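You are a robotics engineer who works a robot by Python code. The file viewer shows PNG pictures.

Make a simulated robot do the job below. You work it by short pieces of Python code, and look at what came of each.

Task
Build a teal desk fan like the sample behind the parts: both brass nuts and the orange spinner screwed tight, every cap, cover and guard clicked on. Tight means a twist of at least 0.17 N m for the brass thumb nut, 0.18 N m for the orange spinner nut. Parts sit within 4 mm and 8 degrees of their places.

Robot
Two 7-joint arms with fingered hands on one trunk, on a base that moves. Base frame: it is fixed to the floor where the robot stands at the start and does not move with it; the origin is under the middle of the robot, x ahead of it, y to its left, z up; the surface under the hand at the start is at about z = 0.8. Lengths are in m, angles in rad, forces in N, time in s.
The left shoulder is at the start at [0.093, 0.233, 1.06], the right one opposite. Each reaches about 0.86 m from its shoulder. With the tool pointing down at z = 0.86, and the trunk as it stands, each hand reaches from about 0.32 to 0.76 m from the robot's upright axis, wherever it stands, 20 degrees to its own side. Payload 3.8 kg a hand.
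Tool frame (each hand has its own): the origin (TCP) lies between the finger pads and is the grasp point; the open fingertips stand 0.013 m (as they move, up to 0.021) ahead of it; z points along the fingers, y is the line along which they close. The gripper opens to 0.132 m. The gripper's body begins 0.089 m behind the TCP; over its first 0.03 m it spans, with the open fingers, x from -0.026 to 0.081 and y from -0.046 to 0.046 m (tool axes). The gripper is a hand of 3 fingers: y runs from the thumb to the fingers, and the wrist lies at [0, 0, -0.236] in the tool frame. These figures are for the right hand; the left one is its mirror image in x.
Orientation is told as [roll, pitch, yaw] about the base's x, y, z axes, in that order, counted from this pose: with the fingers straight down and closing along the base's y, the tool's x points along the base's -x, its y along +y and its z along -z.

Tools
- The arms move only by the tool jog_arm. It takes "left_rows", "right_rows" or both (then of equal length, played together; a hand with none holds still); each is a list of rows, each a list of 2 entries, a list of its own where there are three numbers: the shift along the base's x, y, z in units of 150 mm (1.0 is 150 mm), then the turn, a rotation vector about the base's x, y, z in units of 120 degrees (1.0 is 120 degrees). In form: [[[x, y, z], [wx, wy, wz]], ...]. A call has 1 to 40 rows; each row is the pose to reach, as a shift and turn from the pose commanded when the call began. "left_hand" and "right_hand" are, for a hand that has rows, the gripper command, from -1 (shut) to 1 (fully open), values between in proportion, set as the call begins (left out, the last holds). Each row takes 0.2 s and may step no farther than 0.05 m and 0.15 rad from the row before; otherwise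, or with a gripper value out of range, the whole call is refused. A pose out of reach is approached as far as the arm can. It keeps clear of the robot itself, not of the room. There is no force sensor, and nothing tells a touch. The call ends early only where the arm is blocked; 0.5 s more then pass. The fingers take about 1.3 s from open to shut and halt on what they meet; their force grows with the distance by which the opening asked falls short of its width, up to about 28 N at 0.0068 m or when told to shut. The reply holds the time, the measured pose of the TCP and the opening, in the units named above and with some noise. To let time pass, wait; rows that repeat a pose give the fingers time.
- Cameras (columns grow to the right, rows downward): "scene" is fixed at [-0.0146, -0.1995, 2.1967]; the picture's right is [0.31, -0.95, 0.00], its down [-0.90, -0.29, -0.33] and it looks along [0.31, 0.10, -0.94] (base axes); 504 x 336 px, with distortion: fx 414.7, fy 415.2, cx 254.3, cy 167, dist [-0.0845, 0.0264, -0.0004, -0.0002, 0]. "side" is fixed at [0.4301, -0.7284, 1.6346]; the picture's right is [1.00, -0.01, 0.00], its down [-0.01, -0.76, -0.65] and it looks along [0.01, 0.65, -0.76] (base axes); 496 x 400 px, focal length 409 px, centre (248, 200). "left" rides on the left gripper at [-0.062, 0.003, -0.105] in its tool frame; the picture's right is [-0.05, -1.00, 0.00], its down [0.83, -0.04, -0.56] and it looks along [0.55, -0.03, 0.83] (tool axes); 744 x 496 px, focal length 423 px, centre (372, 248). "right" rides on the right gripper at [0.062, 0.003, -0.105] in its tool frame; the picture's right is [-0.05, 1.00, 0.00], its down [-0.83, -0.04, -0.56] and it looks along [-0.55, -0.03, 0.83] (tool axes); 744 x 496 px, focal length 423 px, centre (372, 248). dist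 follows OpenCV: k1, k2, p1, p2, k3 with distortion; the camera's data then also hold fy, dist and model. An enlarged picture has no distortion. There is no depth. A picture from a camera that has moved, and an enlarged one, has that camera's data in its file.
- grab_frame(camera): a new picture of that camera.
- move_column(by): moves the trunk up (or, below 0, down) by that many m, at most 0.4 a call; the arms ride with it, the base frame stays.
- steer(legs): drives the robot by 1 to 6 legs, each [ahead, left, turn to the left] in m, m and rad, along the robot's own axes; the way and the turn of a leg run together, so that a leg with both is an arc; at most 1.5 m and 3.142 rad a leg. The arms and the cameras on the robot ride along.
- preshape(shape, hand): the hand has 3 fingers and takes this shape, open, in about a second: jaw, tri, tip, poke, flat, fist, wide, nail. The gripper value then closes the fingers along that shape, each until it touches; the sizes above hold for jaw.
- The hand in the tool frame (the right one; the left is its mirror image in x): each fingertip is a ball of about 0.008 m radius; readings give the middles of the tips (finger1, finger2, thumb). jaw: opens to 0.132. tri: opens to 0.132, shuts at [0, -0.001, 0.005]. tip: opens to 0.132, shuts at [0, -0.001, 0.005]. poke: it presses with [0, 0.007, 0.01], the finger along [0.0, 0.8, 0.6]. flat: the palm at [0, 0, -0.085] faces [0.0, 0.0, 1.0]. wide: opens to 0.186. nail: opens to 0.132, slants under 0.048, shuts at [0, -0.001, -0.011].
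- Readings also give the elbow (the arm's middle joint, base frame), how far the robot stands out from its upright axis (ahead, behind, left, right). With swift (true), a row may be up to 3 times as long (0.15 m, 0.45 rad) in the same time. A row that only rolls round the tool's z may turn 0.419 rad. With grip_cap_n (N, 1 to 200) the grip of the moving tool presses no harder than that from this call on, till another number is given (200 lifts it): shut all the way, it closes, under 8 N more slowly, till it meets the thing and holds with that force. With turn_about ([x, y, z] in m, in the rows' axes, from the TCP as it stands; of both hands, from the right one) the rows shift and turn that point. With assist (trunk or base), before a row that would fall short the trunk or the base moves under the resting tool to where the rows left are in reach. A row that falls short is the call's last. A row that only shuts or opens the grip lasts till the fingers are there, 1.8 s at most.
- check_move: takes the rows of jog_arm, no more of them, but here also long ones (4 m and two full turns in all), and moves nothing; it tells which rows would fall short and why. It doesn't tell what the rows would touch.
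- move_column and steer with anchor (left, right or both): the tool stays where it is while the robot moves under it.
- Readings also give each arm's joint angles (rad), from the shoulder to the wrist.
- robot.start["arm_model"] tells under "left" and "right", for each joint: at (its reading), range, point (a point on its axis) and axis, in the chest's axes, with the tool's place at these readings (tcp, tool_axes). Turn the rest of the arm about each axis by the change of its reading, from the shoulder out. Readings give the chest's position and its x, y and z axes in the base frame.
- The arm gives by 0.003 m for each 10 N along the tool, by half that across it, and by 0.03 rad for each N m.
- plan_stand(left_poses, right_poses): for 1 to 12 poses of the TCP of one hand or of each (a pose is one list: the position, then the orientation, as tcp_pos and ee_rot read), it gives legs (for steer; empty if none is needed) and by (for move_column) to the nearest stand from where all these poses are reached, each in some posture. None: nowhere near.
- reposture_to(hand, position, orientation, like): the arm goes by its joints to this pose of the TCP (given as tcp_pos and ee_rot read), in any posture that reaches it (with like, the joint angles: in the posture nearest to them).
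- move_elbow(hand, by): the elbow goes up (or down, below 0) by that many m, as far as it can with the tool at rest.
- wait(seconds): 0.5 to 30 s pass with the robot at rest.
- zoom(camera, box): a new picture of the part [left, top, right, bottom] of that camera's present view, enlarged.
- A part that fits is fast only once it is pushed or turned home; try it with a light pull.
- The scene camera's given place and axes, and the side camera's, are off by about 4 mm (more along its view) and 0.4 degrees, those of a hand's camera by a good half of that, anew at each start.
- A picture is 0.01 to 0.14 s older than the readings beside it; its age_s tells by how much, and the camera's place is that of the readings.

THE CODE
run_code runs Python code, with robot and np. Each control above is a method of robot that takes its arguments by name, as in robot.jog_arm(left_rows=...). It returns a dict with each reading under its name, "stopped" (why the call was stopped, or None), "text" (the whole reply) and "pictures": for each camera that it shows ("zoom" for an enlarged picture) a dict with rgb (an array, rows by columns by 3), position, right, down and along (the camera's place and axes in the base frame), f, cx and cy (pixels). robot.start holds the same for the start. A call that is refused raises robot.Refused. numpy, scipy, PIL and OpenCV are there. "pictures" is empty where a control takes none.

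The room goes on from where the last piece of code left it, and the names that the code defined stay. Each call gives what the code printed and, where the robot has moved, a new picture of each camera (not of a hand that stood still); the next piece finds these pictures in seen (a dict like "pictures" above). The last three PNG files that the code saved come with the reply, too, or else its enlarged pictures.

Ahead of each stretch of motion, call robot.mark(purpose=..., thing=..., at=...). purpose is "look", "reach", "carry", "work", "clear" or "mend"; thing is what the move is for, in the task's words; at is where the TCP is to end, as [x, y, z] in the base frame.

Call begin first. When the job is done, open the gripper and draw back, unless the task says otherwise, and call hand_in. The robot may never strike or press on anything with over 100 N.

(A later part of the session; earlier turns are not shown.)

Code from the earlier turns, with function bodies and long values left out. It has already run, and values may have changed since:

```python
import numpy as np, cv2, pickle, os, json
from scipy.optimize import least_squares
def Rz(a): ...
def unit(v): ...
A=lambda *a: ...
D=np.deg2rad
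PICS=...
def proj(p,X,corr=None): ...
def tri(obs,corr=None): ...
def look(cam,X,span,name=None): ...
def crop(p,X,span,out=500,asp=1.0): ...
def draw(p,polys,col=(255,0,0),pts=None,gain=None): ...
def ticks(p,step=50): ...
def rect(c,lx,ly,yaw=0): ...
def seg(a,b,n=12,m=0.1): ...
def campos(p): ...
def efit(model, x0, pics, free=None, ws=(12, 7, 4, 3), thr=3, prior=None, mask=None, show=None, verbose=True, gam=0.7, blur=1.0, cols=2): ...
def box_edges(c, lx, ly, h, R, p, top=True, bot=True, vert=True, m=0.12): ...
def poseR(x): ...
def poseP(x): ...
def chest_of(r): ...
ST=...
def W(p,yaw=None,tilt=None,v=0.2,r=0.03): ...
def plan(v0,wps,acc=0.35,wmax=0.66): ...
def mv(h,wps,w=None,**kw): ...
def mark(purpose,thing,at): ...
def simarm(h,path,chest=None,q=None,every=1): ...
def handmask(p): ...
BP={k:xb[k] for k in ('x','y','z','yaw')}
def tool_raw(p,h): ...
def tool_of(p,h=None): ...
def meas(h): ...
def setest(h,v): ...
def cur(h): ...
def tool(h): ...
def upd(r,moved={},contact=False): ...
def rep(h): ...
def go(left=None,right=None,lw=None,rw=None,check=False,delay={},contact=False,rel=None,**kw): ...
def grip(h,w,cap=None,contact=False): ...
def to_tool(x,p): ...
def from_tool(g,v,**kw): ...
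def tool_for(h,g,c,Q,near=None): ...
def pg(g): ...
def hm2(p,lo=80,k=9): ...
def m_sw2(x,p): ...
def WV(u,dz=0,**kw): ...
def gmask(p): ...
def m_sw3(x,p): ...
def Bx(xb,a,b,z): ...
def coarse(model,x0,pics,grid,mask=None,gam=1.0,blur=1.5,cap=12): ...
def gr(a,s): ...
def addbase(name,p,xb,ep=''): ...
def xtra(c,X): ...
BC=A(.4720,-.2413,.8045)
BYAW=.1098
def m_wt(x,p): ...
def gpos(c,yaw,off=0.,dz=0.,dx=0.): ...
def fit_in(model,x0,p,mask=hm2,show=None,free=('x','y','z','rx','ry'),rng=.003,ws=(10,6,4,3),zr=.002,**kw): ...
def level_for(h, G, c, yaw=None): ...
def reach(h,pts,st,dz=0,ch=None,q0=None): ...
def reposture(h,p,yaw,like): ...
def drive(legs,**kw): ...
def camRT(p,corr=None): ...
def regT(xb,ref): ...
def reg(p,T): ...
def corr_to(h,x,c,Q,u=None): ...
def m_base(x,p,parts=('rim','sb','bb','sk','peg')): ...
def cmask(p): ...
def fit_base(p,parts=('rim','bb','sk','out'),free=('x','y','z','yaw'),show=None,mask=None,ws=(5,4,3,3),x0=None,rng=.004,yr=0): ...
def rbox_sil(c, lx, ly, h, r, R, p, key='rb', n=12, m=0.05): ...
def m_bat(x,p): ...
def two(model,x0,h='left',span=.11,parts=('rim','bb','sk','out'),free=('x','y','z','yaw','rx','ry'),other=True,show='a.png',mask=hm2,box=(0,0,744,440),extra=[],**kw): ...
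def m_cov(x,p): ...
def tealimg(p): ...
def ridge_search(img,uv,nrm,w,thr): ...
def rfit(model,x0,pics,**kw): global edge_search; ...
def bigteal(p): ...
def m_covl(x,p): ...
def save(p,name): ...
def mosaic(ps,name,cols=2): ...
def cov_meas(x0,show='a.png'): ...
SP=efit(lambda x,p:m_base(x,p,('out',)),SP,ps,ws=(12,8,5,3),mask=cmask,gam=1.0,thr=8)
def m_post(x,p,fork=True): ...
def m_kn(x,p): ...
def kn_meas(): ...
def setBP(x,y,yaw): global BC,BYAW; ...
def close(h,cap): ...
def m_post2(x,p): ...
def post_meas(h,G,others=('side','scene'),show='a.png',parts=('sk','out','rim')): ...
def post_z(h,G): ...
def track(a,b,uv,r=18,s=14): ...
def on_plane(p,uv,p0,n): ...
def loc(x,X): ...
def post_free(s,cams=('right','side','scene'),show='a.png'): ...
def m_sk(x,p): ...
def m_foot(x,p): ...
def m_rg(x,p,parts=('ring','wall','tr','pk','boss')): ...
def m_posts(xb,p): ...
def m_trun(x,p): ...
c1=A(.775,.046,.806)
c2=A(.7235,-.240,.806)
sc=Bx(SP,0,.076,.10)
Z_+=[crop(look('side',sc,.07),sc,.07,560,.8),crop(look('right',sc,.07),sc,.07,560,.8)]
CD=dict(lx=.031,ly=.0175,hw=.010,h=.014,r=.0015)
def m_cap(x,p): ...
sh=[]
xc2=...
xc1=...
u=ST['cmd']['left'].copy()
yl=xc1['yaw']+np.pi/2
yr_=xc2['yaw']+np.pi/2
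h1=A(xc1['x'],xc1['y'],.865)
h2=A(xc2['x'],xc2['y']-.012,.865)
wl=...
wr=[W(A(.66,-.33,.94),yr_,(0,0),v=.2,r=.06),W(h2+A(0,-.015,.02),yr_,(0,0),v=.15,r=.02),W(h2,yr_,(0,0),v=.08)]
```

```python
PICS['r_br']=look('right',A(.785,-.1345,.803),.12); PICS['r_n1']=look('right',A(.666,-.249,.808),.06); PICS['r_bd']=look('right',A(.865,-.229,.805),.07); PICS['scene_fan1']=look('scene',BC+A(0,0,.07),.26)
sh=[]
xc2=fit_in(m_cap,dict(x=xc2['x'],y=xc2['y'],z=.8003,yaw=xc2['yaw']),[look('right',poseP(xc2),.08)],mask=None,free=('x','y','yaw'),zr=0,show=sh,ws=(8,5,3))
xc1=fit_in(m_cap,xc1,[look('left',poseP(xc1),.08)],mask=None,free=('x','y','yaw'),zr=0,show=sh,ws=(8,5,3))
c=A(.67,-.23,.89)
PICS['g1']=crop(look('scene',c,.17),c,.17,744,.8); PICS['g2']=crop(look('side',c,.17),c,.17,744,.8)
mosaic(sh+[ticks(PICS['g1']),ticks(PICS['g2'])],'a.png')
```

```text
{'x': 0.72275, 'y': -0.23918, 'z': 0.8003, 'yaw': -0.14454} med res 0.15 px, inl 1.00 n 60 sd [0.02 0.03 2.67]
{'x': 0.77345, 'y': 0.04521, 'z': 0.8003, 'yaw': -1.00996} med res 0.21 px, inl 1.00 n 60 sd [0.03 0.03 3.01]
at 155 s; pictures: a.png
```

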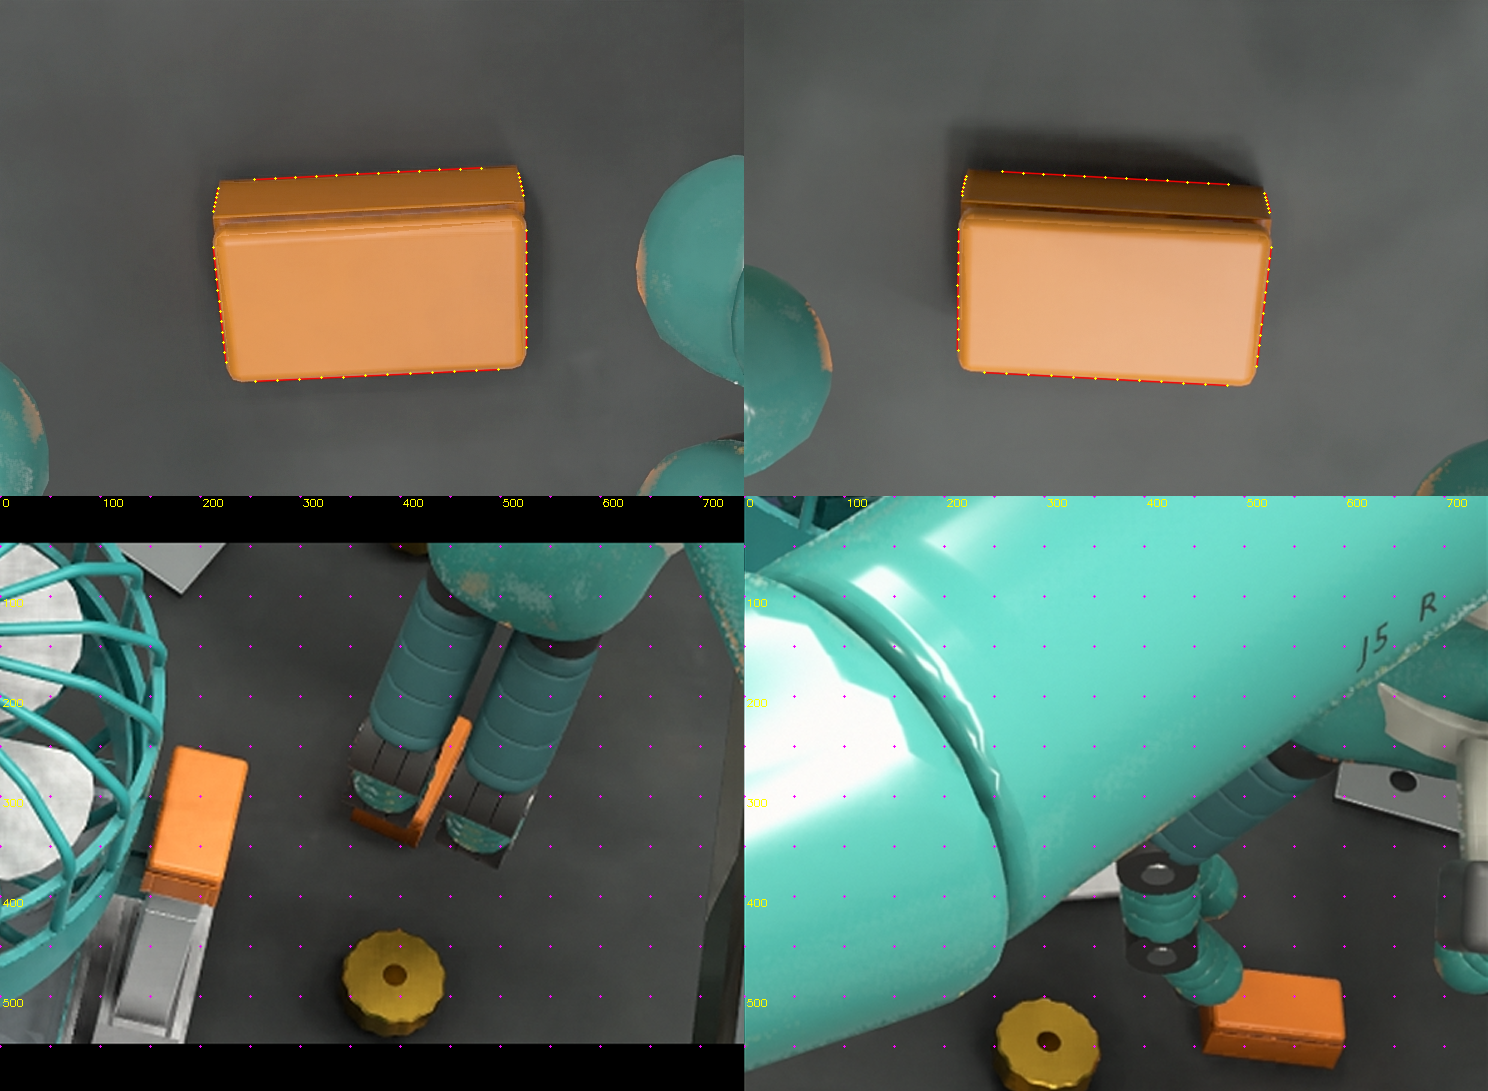

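```python
for nm,uvr,uvs in (('mid',(661,245),(413,378)),('dist',(548,172),(418,460))):
    X,e=tri([(dict(seen['right'],cam='right'),uvr),(PICS['g2'],uvs)]); tp,R=tool('right'); print(nm,R.T@(X-tp)*1000,e)
def roll(yaw,a): return (np.cos(yaw)*a,np.sin(yaw)*a)
yl=xc1['yaw']+np.pi/2; yr_=xc2['yaw']+np.pi/2
g1=A(xc1['x'],xc1['y'],.814); g2=A(xc2['x'],xc2['y'],.814); tl=roll(yl,D(1.5)); tr=roll(yr_,D(1.5))
mark('reach','orange post caps',g1)
go(left=[W(g1+A(0,0,.022),yl,tl,v=.08,r=.008),W(g1,yl,tl,v=.045)],right=[W(g2+A(0,0,.022),yr_,tr,v=.08,r=.008),W(g2,yr_,tr,v=.045)])
go(left=np.tile(ST['cmd']['left'],(2,1)),right=np.tile(ST['cmd']['right'],(2,1)),lw=0,rw=0,grip_cap_n=20)
sh=[]; GG={}
for h,xc in (('left',xc1),('right',xc2)):
    p=look(h,poseP(xc)+A(0,0,.007),.07); x=fit_in(m_cap,dict(xc,rx=0,ry=0),p,free=('x','y','z','yaw','rx','ry'),zr=0,show=sh,prior=dict(z=.0005,rx=.02,ry=.02)); GG[h]=to_tool(x,p); pg(GG[h])
mosaic(sh,'a.png')
```

```text
mid [ 20.1019  51.3292 -43.2669] [0.16 0.16]
dist [ 19.5694  43.4487 -10.4503] [0.05 0.05]
t 156.9 left p [0.7735 0.045  0.8144] yaw 32.02 tilt [1.21 0.75] | meas-cmd mm [ 0.1 -0.5  1.1] deg [-0.36 -0.18 -0.14] | w 0.0439 tips [[-0.0118, 0.0307, 0.0052], [0.0113, 0.029, 0.0048], [0.0, -0.0305, 0.0042]] q [2.021, 0.986, -1.461, 1.264, -1.433, 1.487, -0.096]
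t 156.9 right p [ 0.7229 -0.2394  0.8143] yaw 81.69 tilt [0.21 1.37] | meas-cmd mm [ 0.5 -0.7  1. ] deg [-0.1  -0.01 -0.33] | w 0.0432 tips [[0.0114, 0.0307, 0.0052], [-0.0122, 0.03, 0.0061], [0.0011, -0.031, 0.0037]] q [2.059, 0.693, -1.419, 1.072, 1.688, -1.522, -2.374]
t 158.6 left p [0.7735 0.045  0.8144] yaw 32.02 tilt [1.21 0.75] | meas-cmd mm [ 0.1 -1.   1.7] deg [-0.24 -0.26 -0.15] | w 0.0206 tips [[-0.012, 0.0197, 0.0046], [0.0121, 0.0085, 0.0056], [-0.0002, -0.0253, 0.0048]] q [2.021, 0.986, -1.459, 1.265, -1.433, 1.485, -0.096]
t 158.6 right p [ 0.7229 -0.2394  0.8143] yaw 81.69 tilt [0.21 1.37] | meas-cmd mm [ 0.1 -0.8  0.6] deg [-0.07  0.01 -0.21] | w 0.0239 tips [[0.0127, 0.0118, 0.0017], [-0.0119, 0.0237, 0.0053], [0.0005, -0.0176, 0.0028]] q [2.059, 0.695, -1.419, 1.073, 1.688, -1.522, -2.374]
{'x': 0.77594, 'y': 0.04504, 'z': 0.80013, 'yaw': -1.1565, 'rx': 0.01451, 'ry': -0.01712} med res 0.31 px, inl 0.93 n 45 sd [ 0.1   0.19  0.34  8.55 12.65 29.28]
in hand mm [-2.08 -1.66 14.21] axis tilt deg [1.27 1.24] x-axis [ 0.1439 -0.9894 -0.0182]
{'x': 0.71993, 'y': -0.2379, 'z': 0.80102, 'yaw': -0.29655, 'rx': -0.11042, 'ry': -0.03348} med res 0.34 px, inl 1.00 n 27 sd [  0.61   1.17   0.33  11.72 240.38  91.75]
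in hand mm [-1.09  2.84 13.39] axis tilt deg [-5.98  4.18] x-axis [ 0.1475 -0.9851 -0.0881]
at 159 s; pictures: scene, right, left, side, a.png
```

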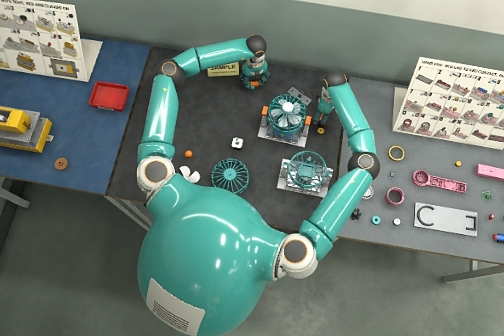

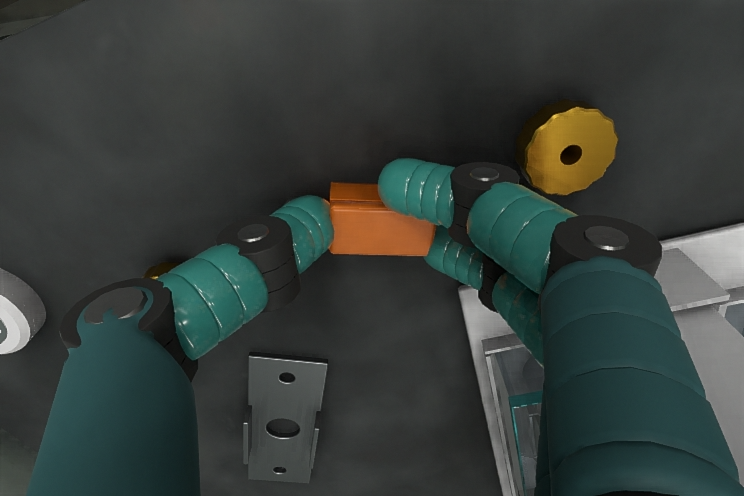

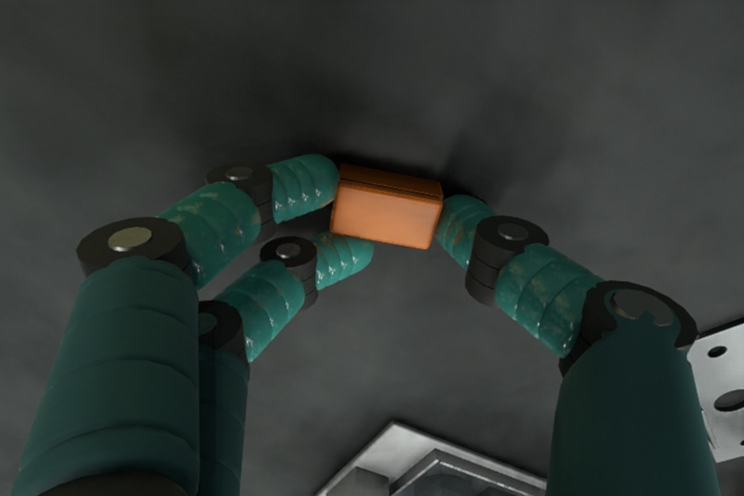

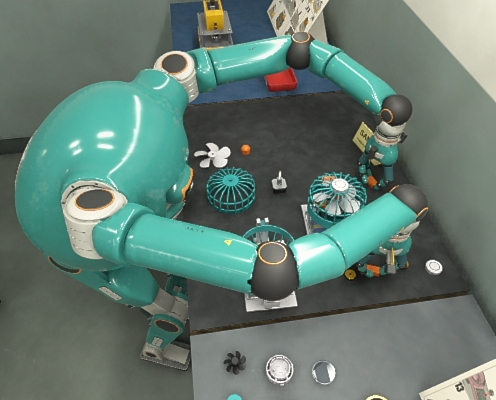

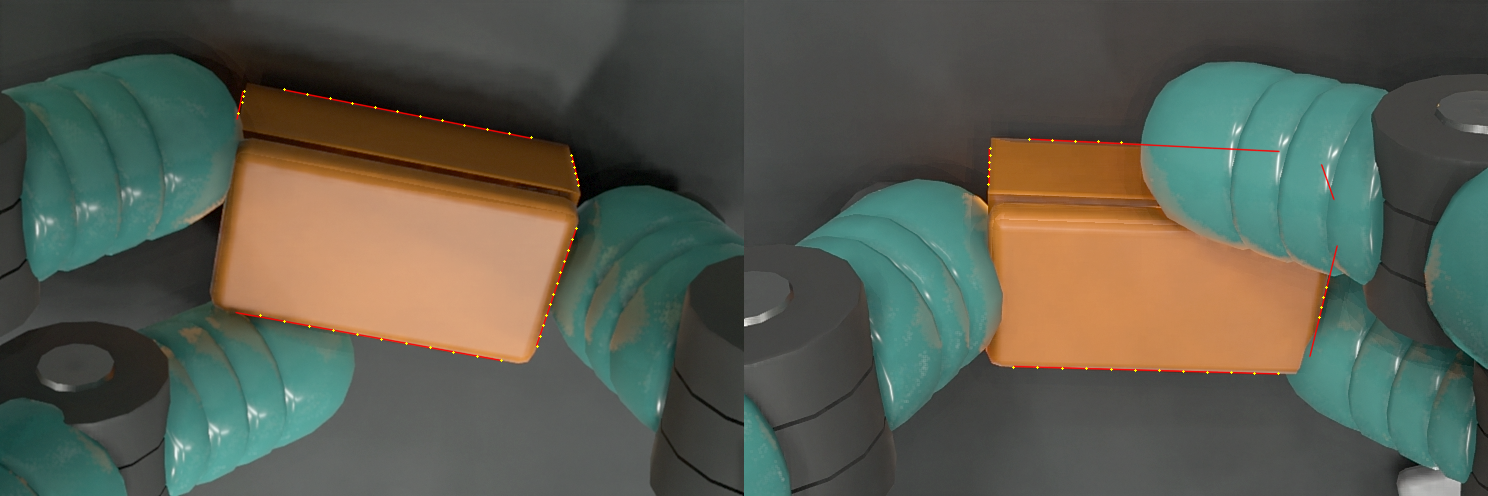

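```python
c1=A(.776,.045,.808); c2=A(.720,-.238,.808)
Z_=[crop(look(cam,c,.08),c,.08,700,.8) for c in (c1,c2) for cam in ('side','scene')]
XX=[from_tool(GG[h],cur(h)) for h in ('left','left','right','right')]
mosaic([draw(q,m_cap(x,q),(0,0,255)) for q,x in zip(Z_,XX)],'a.png',2)
```

```text
at 159 s; pictures: a.png
```

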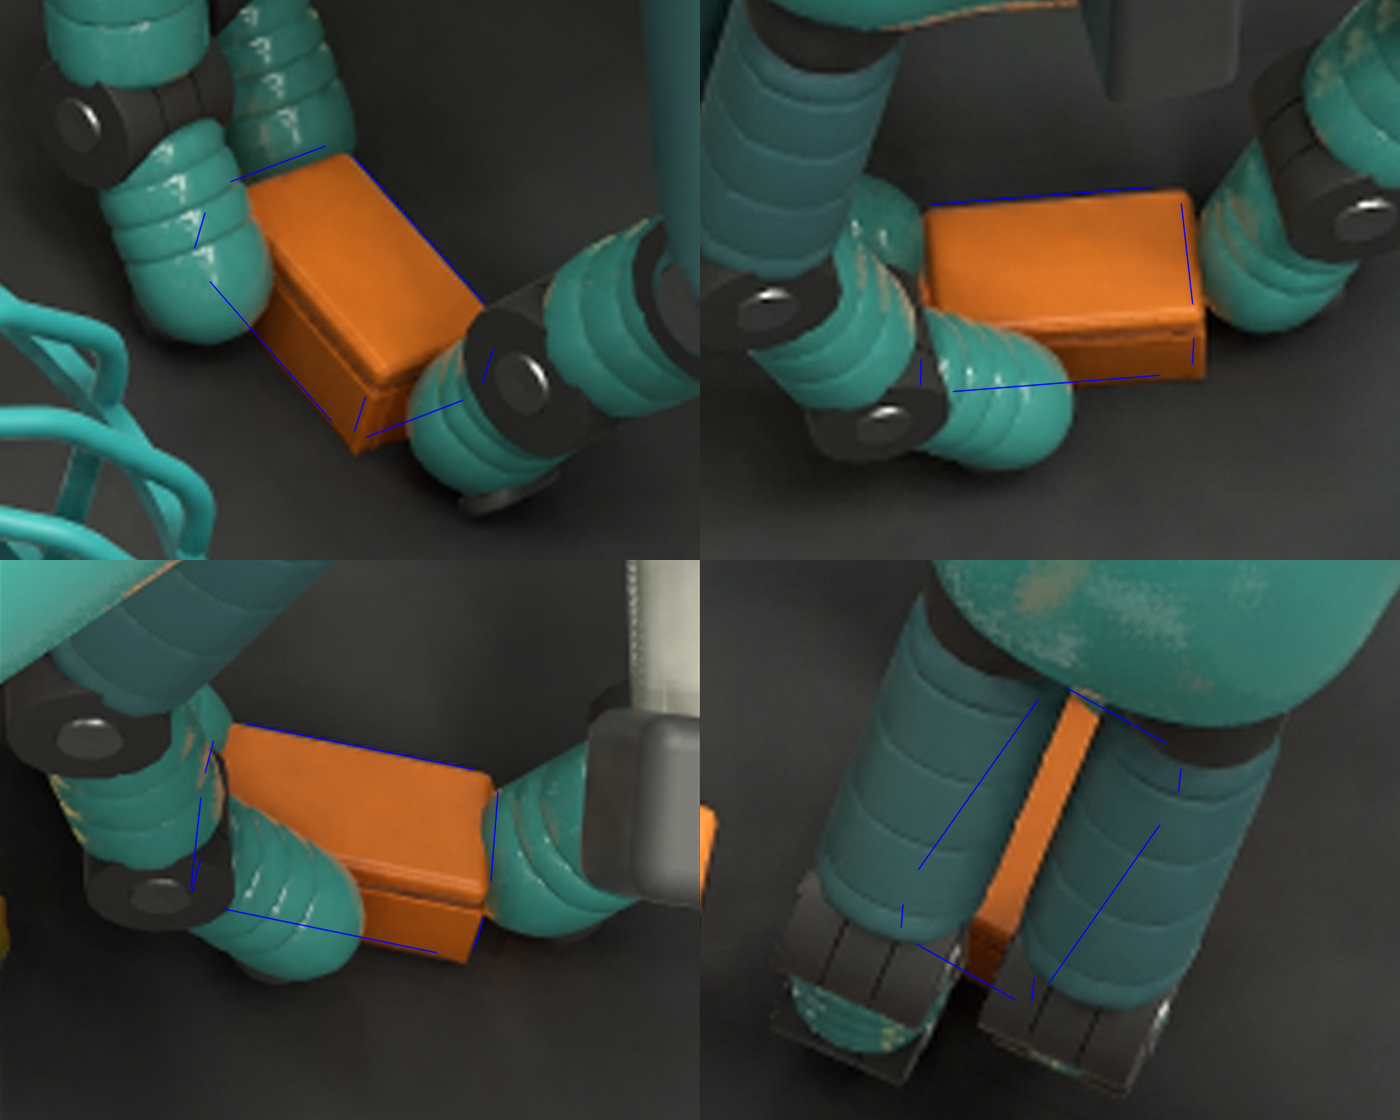

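```python
SE={'left':Bx(BP,0,.076,.093),'right':Bx(BP,0,-.076,.093)}
vl=tool_for('left',GG['left'],SE['left'],Rz(BYAW-np.pi),near=-1.3); vr=tool_for('right',GG['right'],SE['right'],Rz(BYAW),near=1.8)
print(vl,np.degrees(vl[3:]),vr,np.degrees(vr[3:]))
ul=cur('left'); ur=cur('right')
wl=[W(ul[:3]+A(0,0,.06),ul[3],ul[4:],v=.1,r=.04),W(A(.62,.06,.94),D(-5),(0,0),v=.22,r=.06),W(A(.465,-.01,.96),D(-50),(0,0),v=.22,r=.06),WV(vl,.05,v=.18,r=.02),WV(vl,.024,v=.06)]
wr=[W(ur[:3]+A(0,-.003,.05),ur[3],ur[4:],v=.1,r=.03),W(A(.68,-.30,.93),D(88),ur[4:],v=.2,r=.05),WV(vr,.05,v=.18,r=.02),WV(vr,.024,v=.06)]
go(left=wl,right=wr,check=True)
mark('carry','orange post caps',vl)
go(left=wl,right=wr)
sh=[]
for h in ('left','right'):
    x0=from_tool(GG[h],cur(h)); p=look(h,poseP(x0)+A(0,0,-.005),.09); PICS['hv'+h]=p
    sh.append(draw(draw(p,m_cap(x0,p),(0,0,255)),m_posts(BP,p),(255,255,0)))
mosaic(sh,'a.png')
```

```text
[ 0.4655 -0.1631  0.9118 -1.3164  0.0269 -0.0154] [-75.4242   1.5399  -0.8811] [ 0.4857 -0.3176  0.9105  1.8337  0.082   0.0979] [105.0625   4.7003   5.6099]
21 rows: every row is in reach
left fingertips at the last pose, as now bent (base frame): [[0.488, -0.17, 0.931], [0.47, -0.149, 0.931], [0.441, -0.169, 0.93]]
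right fingertips at the last pose, as now bent (base frame): [[0.477, -0.332, 0.931], [0.458, -0.312, 0.931], [0.502, -0.312, 0.93]]
t 163.3 left p [ 0.4657 -0.1642  0.9353] yaw -75.40 tilt [ 1.49 -0.83] | meas-cmd mm [ 0.4 -1.7 -0.7] deg [ 0.05 -0.08  0.08] | w 0.0184 tips [[-0.012, 0.0209, 0.0052], [0.0123, 0.0012, 0.0024], [0.0005, -0.019, 0.0031]] q [2.347, 0.588, -1.258, 1.847, -1.251, 1.632, -0.89]
t 163.3 right p [ 0.4865 -0.3175  0.9345] yaw 105.19 tilt [4.49 5.7 ] | meas-cmd mm [ 1.3  0.2 -0. ] deg [ 0.21 -0.35  0.16] | w 0.0222 tips [[0.012, 0.0107, 0.0041], [-0.0119, 0.0232, 0.0045], [0.0005, -0.0176, 0.0028]] q [2.122, 1.447, -1.239, 2.066, 2.025, -1.656, -2.47]
at 163 s; pictures: scene, right, left, side, a.png
```

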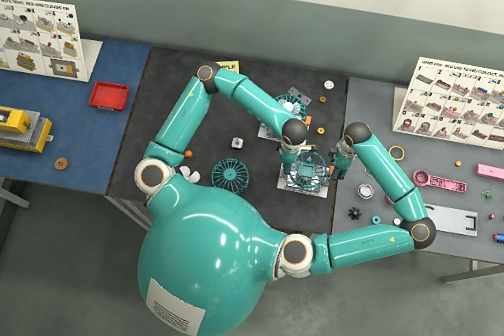

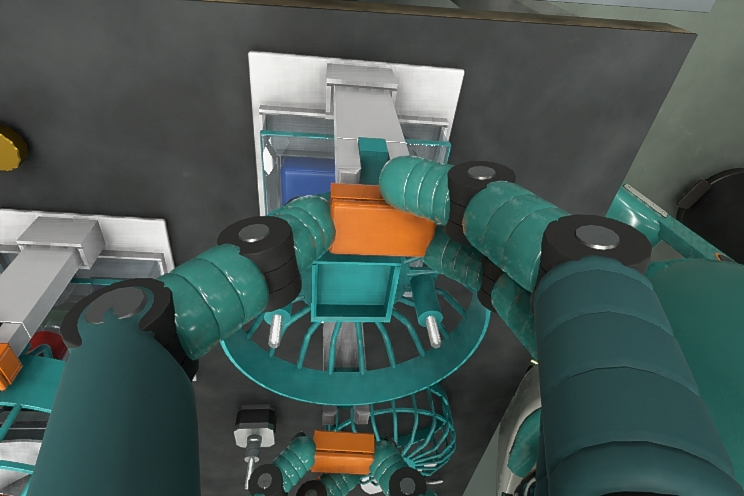

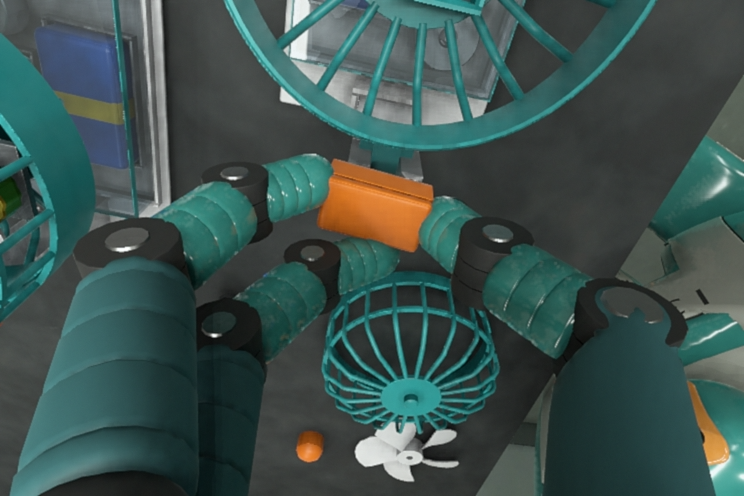

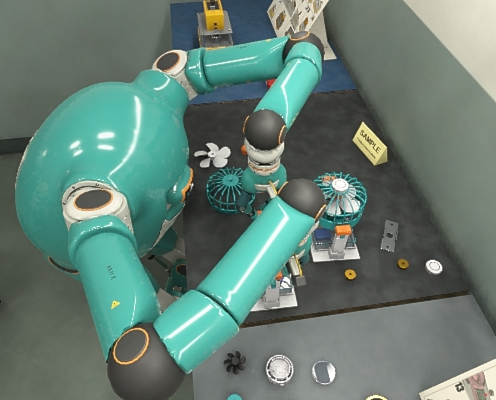

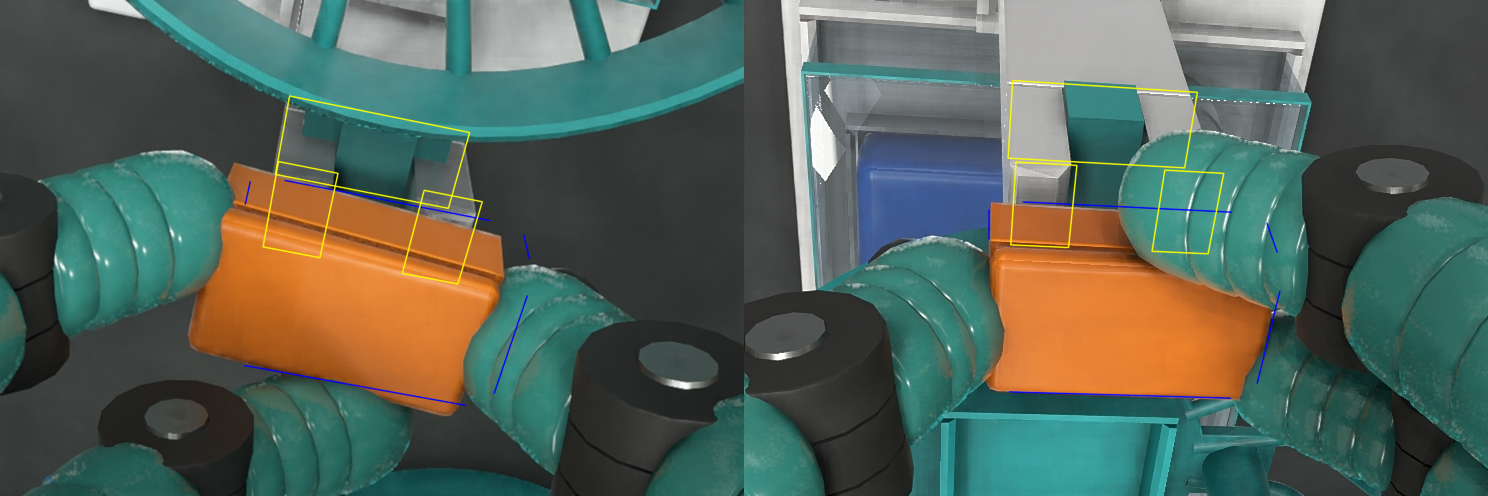

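```python
xl0=from_tool(GG['left'],cur('left')); xr0=from_tool(GG['right'],cur('right'))
cl=poseP(xl0)+A(0,0,.003); cr=poseP(xr0)+A(0,0,.003)
PICS['lA']=look('left',cl,.07); PICS['lB']=look('right',cl,.08); PICS['lC']=crop(look('scene',cl,.08),cl,.08,744,.667)
PICS['rA']=look('right',cr,.07); PICS['rC']=crop(look('scene',cr,.08),cr,.08,744,.667); PICS['rD']=crop(look('side',cr,.08),cr,.08,744,.667)
mosaic([ticks(PICS[n]) for n in ('lA','lB','lC','rA','rC','rD')],'a.png',2)
```

```text
at 163 s; pictures: a.png
```

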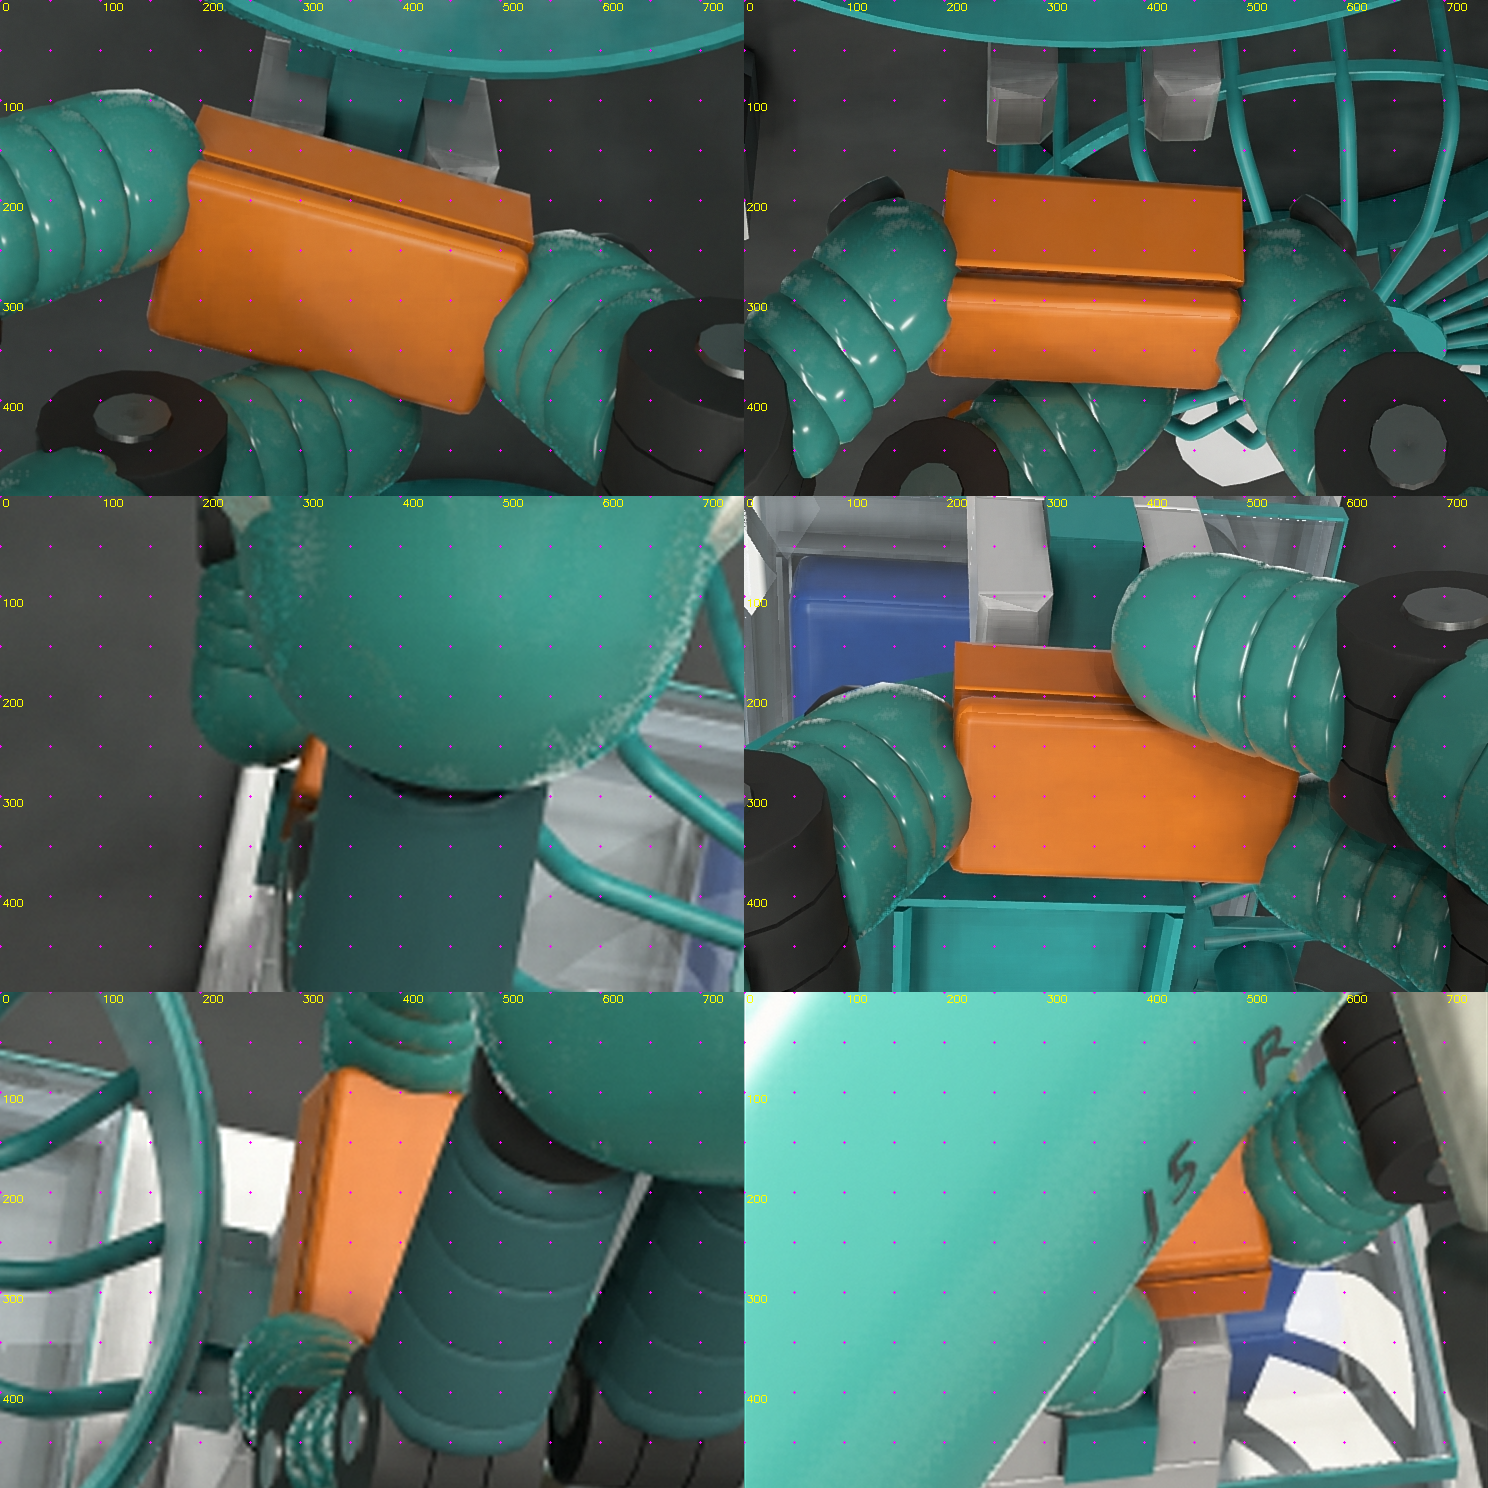

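```python
def pfit(x0,obs,free=('x','y','z','yaw','rx','ry'),prior={}):
    def res(v):
        y=dict(x0); y.update(zip(free,v)); r=[(proj(PICS[n] if isinstance(n,str) else n,poseP(y)+poseR(y)@A(*l))-uv) for n,l,uv in obs]
        return np.concatenate(r+[np.array([(y[k]-x0[k])/prior.get(k,.1) for k in free])])
    s=least_squares(res,[x0[k] for k in free],x_scale=1e-3); y=dict(x0); y.update(zip(free,s.x)); print('pfit res',np.round(s.fun[:-len(free)],1)); return y
def m_cap2(x,p):
    R=poseR(x); c=poseP(x); o=m_cap(x,p); vis=p['_vis']['cw']; Tp=c+rect(A(0,0,.010),CD['lx'],CD['ly'])@R.T
    return o+[seg(Tp[i],Tp[i+1],12,.1) for i in (0,2) if vis[i]]
def omask(p):
    h=cv2.cvtColor(cv2.GaussianBlur(p['rgb'],(0,0),1.2),cv2.COLOR_RGB2HSV); m=((h[...,0]>72)&(h[...,0]<102)&(h[...,1]>60)).astype(np.uint8)
    return np.zeros(m.shape,bool)
a,b=CD['lx']/2,CD['ly']/2; print(np.degrees(xl0['yaw']))
xl=pfit(xl0,[('lA',(-a,b,0),(204,105)),('lA',(a,b,0),(530,195)),('lA',(a,b,.01),(533,246)),('lB',(-a,b,0),(204,170)),('lB',(a,b,0),(498,187)),('lB',(a,b,.01),(500,283))])
sh=[]
def trim(m,drop): return lambda x,p:[s for i,s in enumerate(m(x,p)) if i not in drop.get(id(p),())]
xl=efit(m_cap2,xl,[PICS['lA'],PICS['lB']],ws=(5,3,3),show=sh,gam=1)
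xr=efit(m_cap2,xr0,[PICS['rA'],PICS['rC'],PICS['rD']],ws=(8,5,3,3),show=sh,gam=1)
for x,h in ((xl,'left'),(xr,'right')): print(h,'rel seat',Rz(-BYAW)@(poseP(x)-SE[h])*1000,np.degrees([x['rx'],x['ry'],(x['yaw']-BYAW+np.pi/2)%np.pi-np.pi/2]))
mosaic(sh,'a.png',2)
```

```text
-173.658211341422
pfit res [-0.5 -0.2 -2.7 -1.3 -2.5 -0.5  3.5  0.7  1.6  1.1  1.8 -0.4]
{'x': 0.4676, 'y': -0.16518, 'z': 0.92002, 'yaw': -3.08767, 'rx': -0.01058, 'ry': 0.05798} med res 0.48 px, inl 0.84 n 103 sd [0.05 0.04 0.06 3.84 4.26 4.88]
{'x': 0.48137, 'y': -0.31545, 'z': 0.92161, 'yaw': 0.10816, 'rx': 0.11224, 'ry': 0.02077} med res 0.59 px, inl 0.75 n 108 sd [0.06 0.04 0.05 3.16 4.5  6.  ]
left rel seat [ 2.9346 -0.3402 22.5219] [-0.606   3.3222 -3.2245]
right rel seat [ 0.1027  0.7791 24.1096] [ 6.431   1.1903 -0.1168]
at 163 s; pictures: a.png
```

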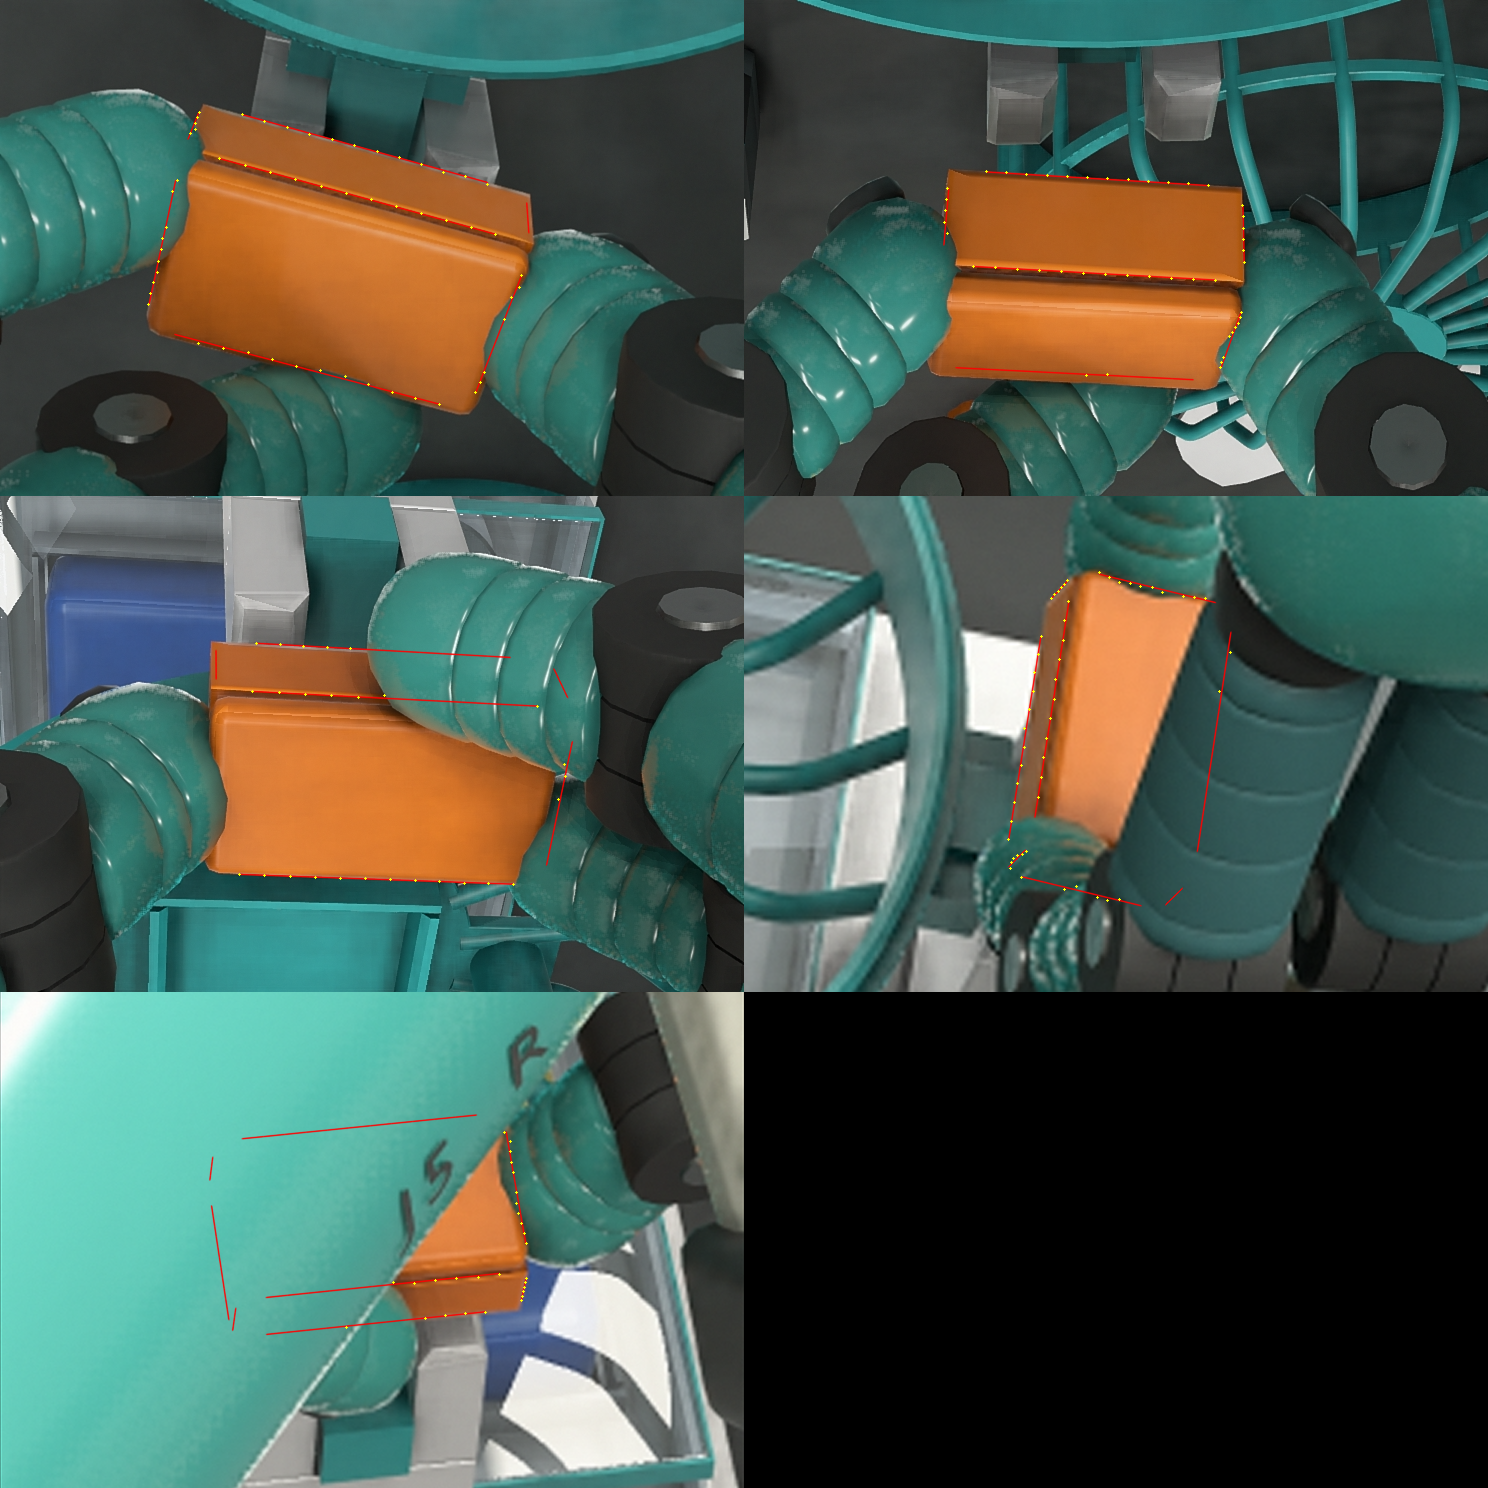

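```python
def m_clean(x,p):
    R=poseR(x); c=poseP(x); L=lambda *q:c+R@A(*q); s=p['_vis'].setdefault('s',np.sign((R.T@(campos(p)-c))[1])); r=CD['r']
    n=unit(np.cross(R[:,0],campos(p)-L(0,-s*(b-r),CD['h']-r))); n*=np.sign(n@R[:,2]); far=L(0,-s*(b-r),CD['h']-r)+r*n
    o=[seg(L(-a,s*b,0),L(a,s*b,0),20,.05),seg(L(-a,s*b,.01),L(a,s*b,.01),20,.08),seg(far-R[:,0]*a,far+R[:,0]*a,20,.12)]
    o+=[seg(L(e*a,s*b,0),L(e*a,s*b,.005),8,.1) for e in (-1,1)]
    return o
sh=[]
x=dict(xl,rx=xl['rx']+.04)
xl2=efit(m_clean,x,[PICS['lA'],PICS['lB']],ws=(9,6,4,3),show=sh,gam=1,thr=2)
print('left rel seat',Rz(-BYAW)@(poseP(xl2)-SE['left'])*1000,np.degrees([xl2['rx'],xl2['ry'],(xl2['yaw']-BYAW+np.pi/2)%np.pi-np.pi/2]))
mosaic([draw(q,m_posts(BP,q),(255,255,0)) for q in sh+[PICS['rA'],PICS['rD']]],'a.png',2)
```

```text
{'x': 0.46743, 'y': -0.16501, 'z': 0.92079, 'yaw': -3.06205, 'rx': 0.0437, 'ry': 0.07522} med res 0.72 px, inl 0.73 n 146 sd [0.05 0.05 0.03 4.41 2.84 4.29]
left rel seat [ 2.7855 -0.1555 23.292 ] [ 2.5037  4.3096 -1.7567]
at 163 s; pictures: a.png
```

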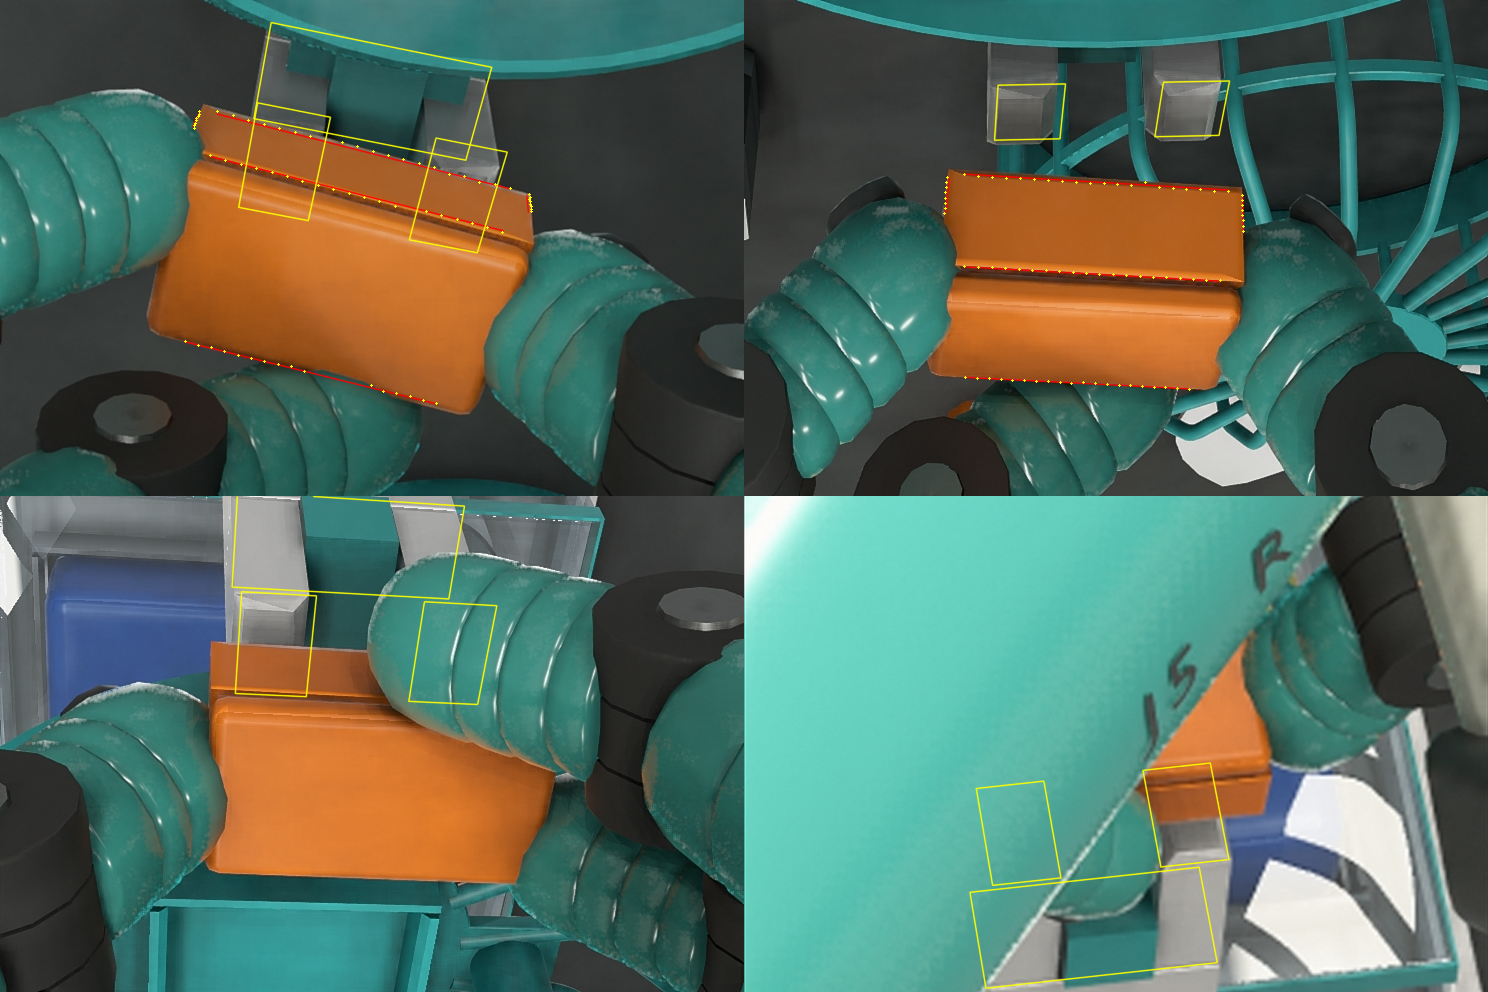

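```python
xl=dict(xl2,rx=D(1.8),ry=D(3.4),yaw=BYAW-np.pi-D(2.7),z=.9205)
for h,x in (('left',xl),('right',xr)):
    tp,R=tool(h); GG[h]=(R.T@(poseP(x)-tp),R.T@poseR(x)); pg(GG[h])
TG={'left':SE['left']+Rz(BYAW)@A(.0007,.0007,0),'right':SE['right']+Rz(BYAW)@A(.0004,.0003,0)}
vl=tool_for('left',GG['left'],TG['left'],Rz(BYAW-np.pi),near=-1.3); vr=tool_for('right',GG['right'],TG['right'],Rz(BYAW),near=1.8)
print(vl,np.degrees(vl[3:]),vr,np.degrees(vr[3:]))
go(left=[WV(vl,.0125,v=.03)],right=[WV(vr,.0125,v=.03)])
def capviews(name='a.png',model=True):
    o=[]
    for h,cam,sp in (('left','left',.07),('left','right',.08),('right','right',.07),('right','scene',.08),('right','side',.08),('left','scene',.08)):
        c=SE[h]+A(0,0,.01); q=crop(look(cam,c,sp),c,sp,600,.7); x=from_tool(GG[h],cur(h))
        o.append(draw(q,m_cap(x,q),(0,0,255)) if model else q)
    mosaic(o,name,3); return o
o=capviews()
```

```text
in hand mm [-1.57  1.12 14.83] axis tilt deg [-1.37  4.01] x-axis [ 0.1907 -0.9789 -0.0733]
in hand mm [-1.99  3.37 13.41] axis tilt deg [0.7  4.85] x-axis [ 0.152  -0.985  -0.0818]
[ 0.4626 -0.1632  0.9122 -1.2678 -0.0019 -0.074 ] [-72.6393  -0.1075  -4.2419] [ 0.4865 -0.3165  0.9106  1.8331 -0.0338  0.0786] [105.0297  -1.9346   4.5055]
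t 164.3 left p [ 0.4624 -0.1631  0.9249] yaw -72.66 tilt [-0.06 -4.24] | meas-cmd mm [-1.1  0.4  0.8] deg [-0.09  0.19  0.02] | w 0.0178 tips [[-0.0126, 0.0202, 0.0056], [0.0125, 0.0003, 0.0027], [-0.0006, -0.0197, 0.0034]] q [2.354, 0.593, -1.278, 1.925, -1.312, 1.595, -0.778]
t 164.3 right p [ 0.4863 -0.3165  0.9231] yaw 105.03 tilt [-1.94  4.44] | meas-cmd mm [-0.9  0.1  0.1] deg [-0.01 -0.01 -0.25] | w 0.0222 tips [[0.012, 0.0107, 0.0041], [-0.0119, 0.0232, 0.0045], [0.0005, -0.0176, 0.0028]] q [2.138, 1.396, -1.262, 2.117, 1.937, -1.688, -2.379]
at 164 s; pictures: scene, right, left, side, a.png
```

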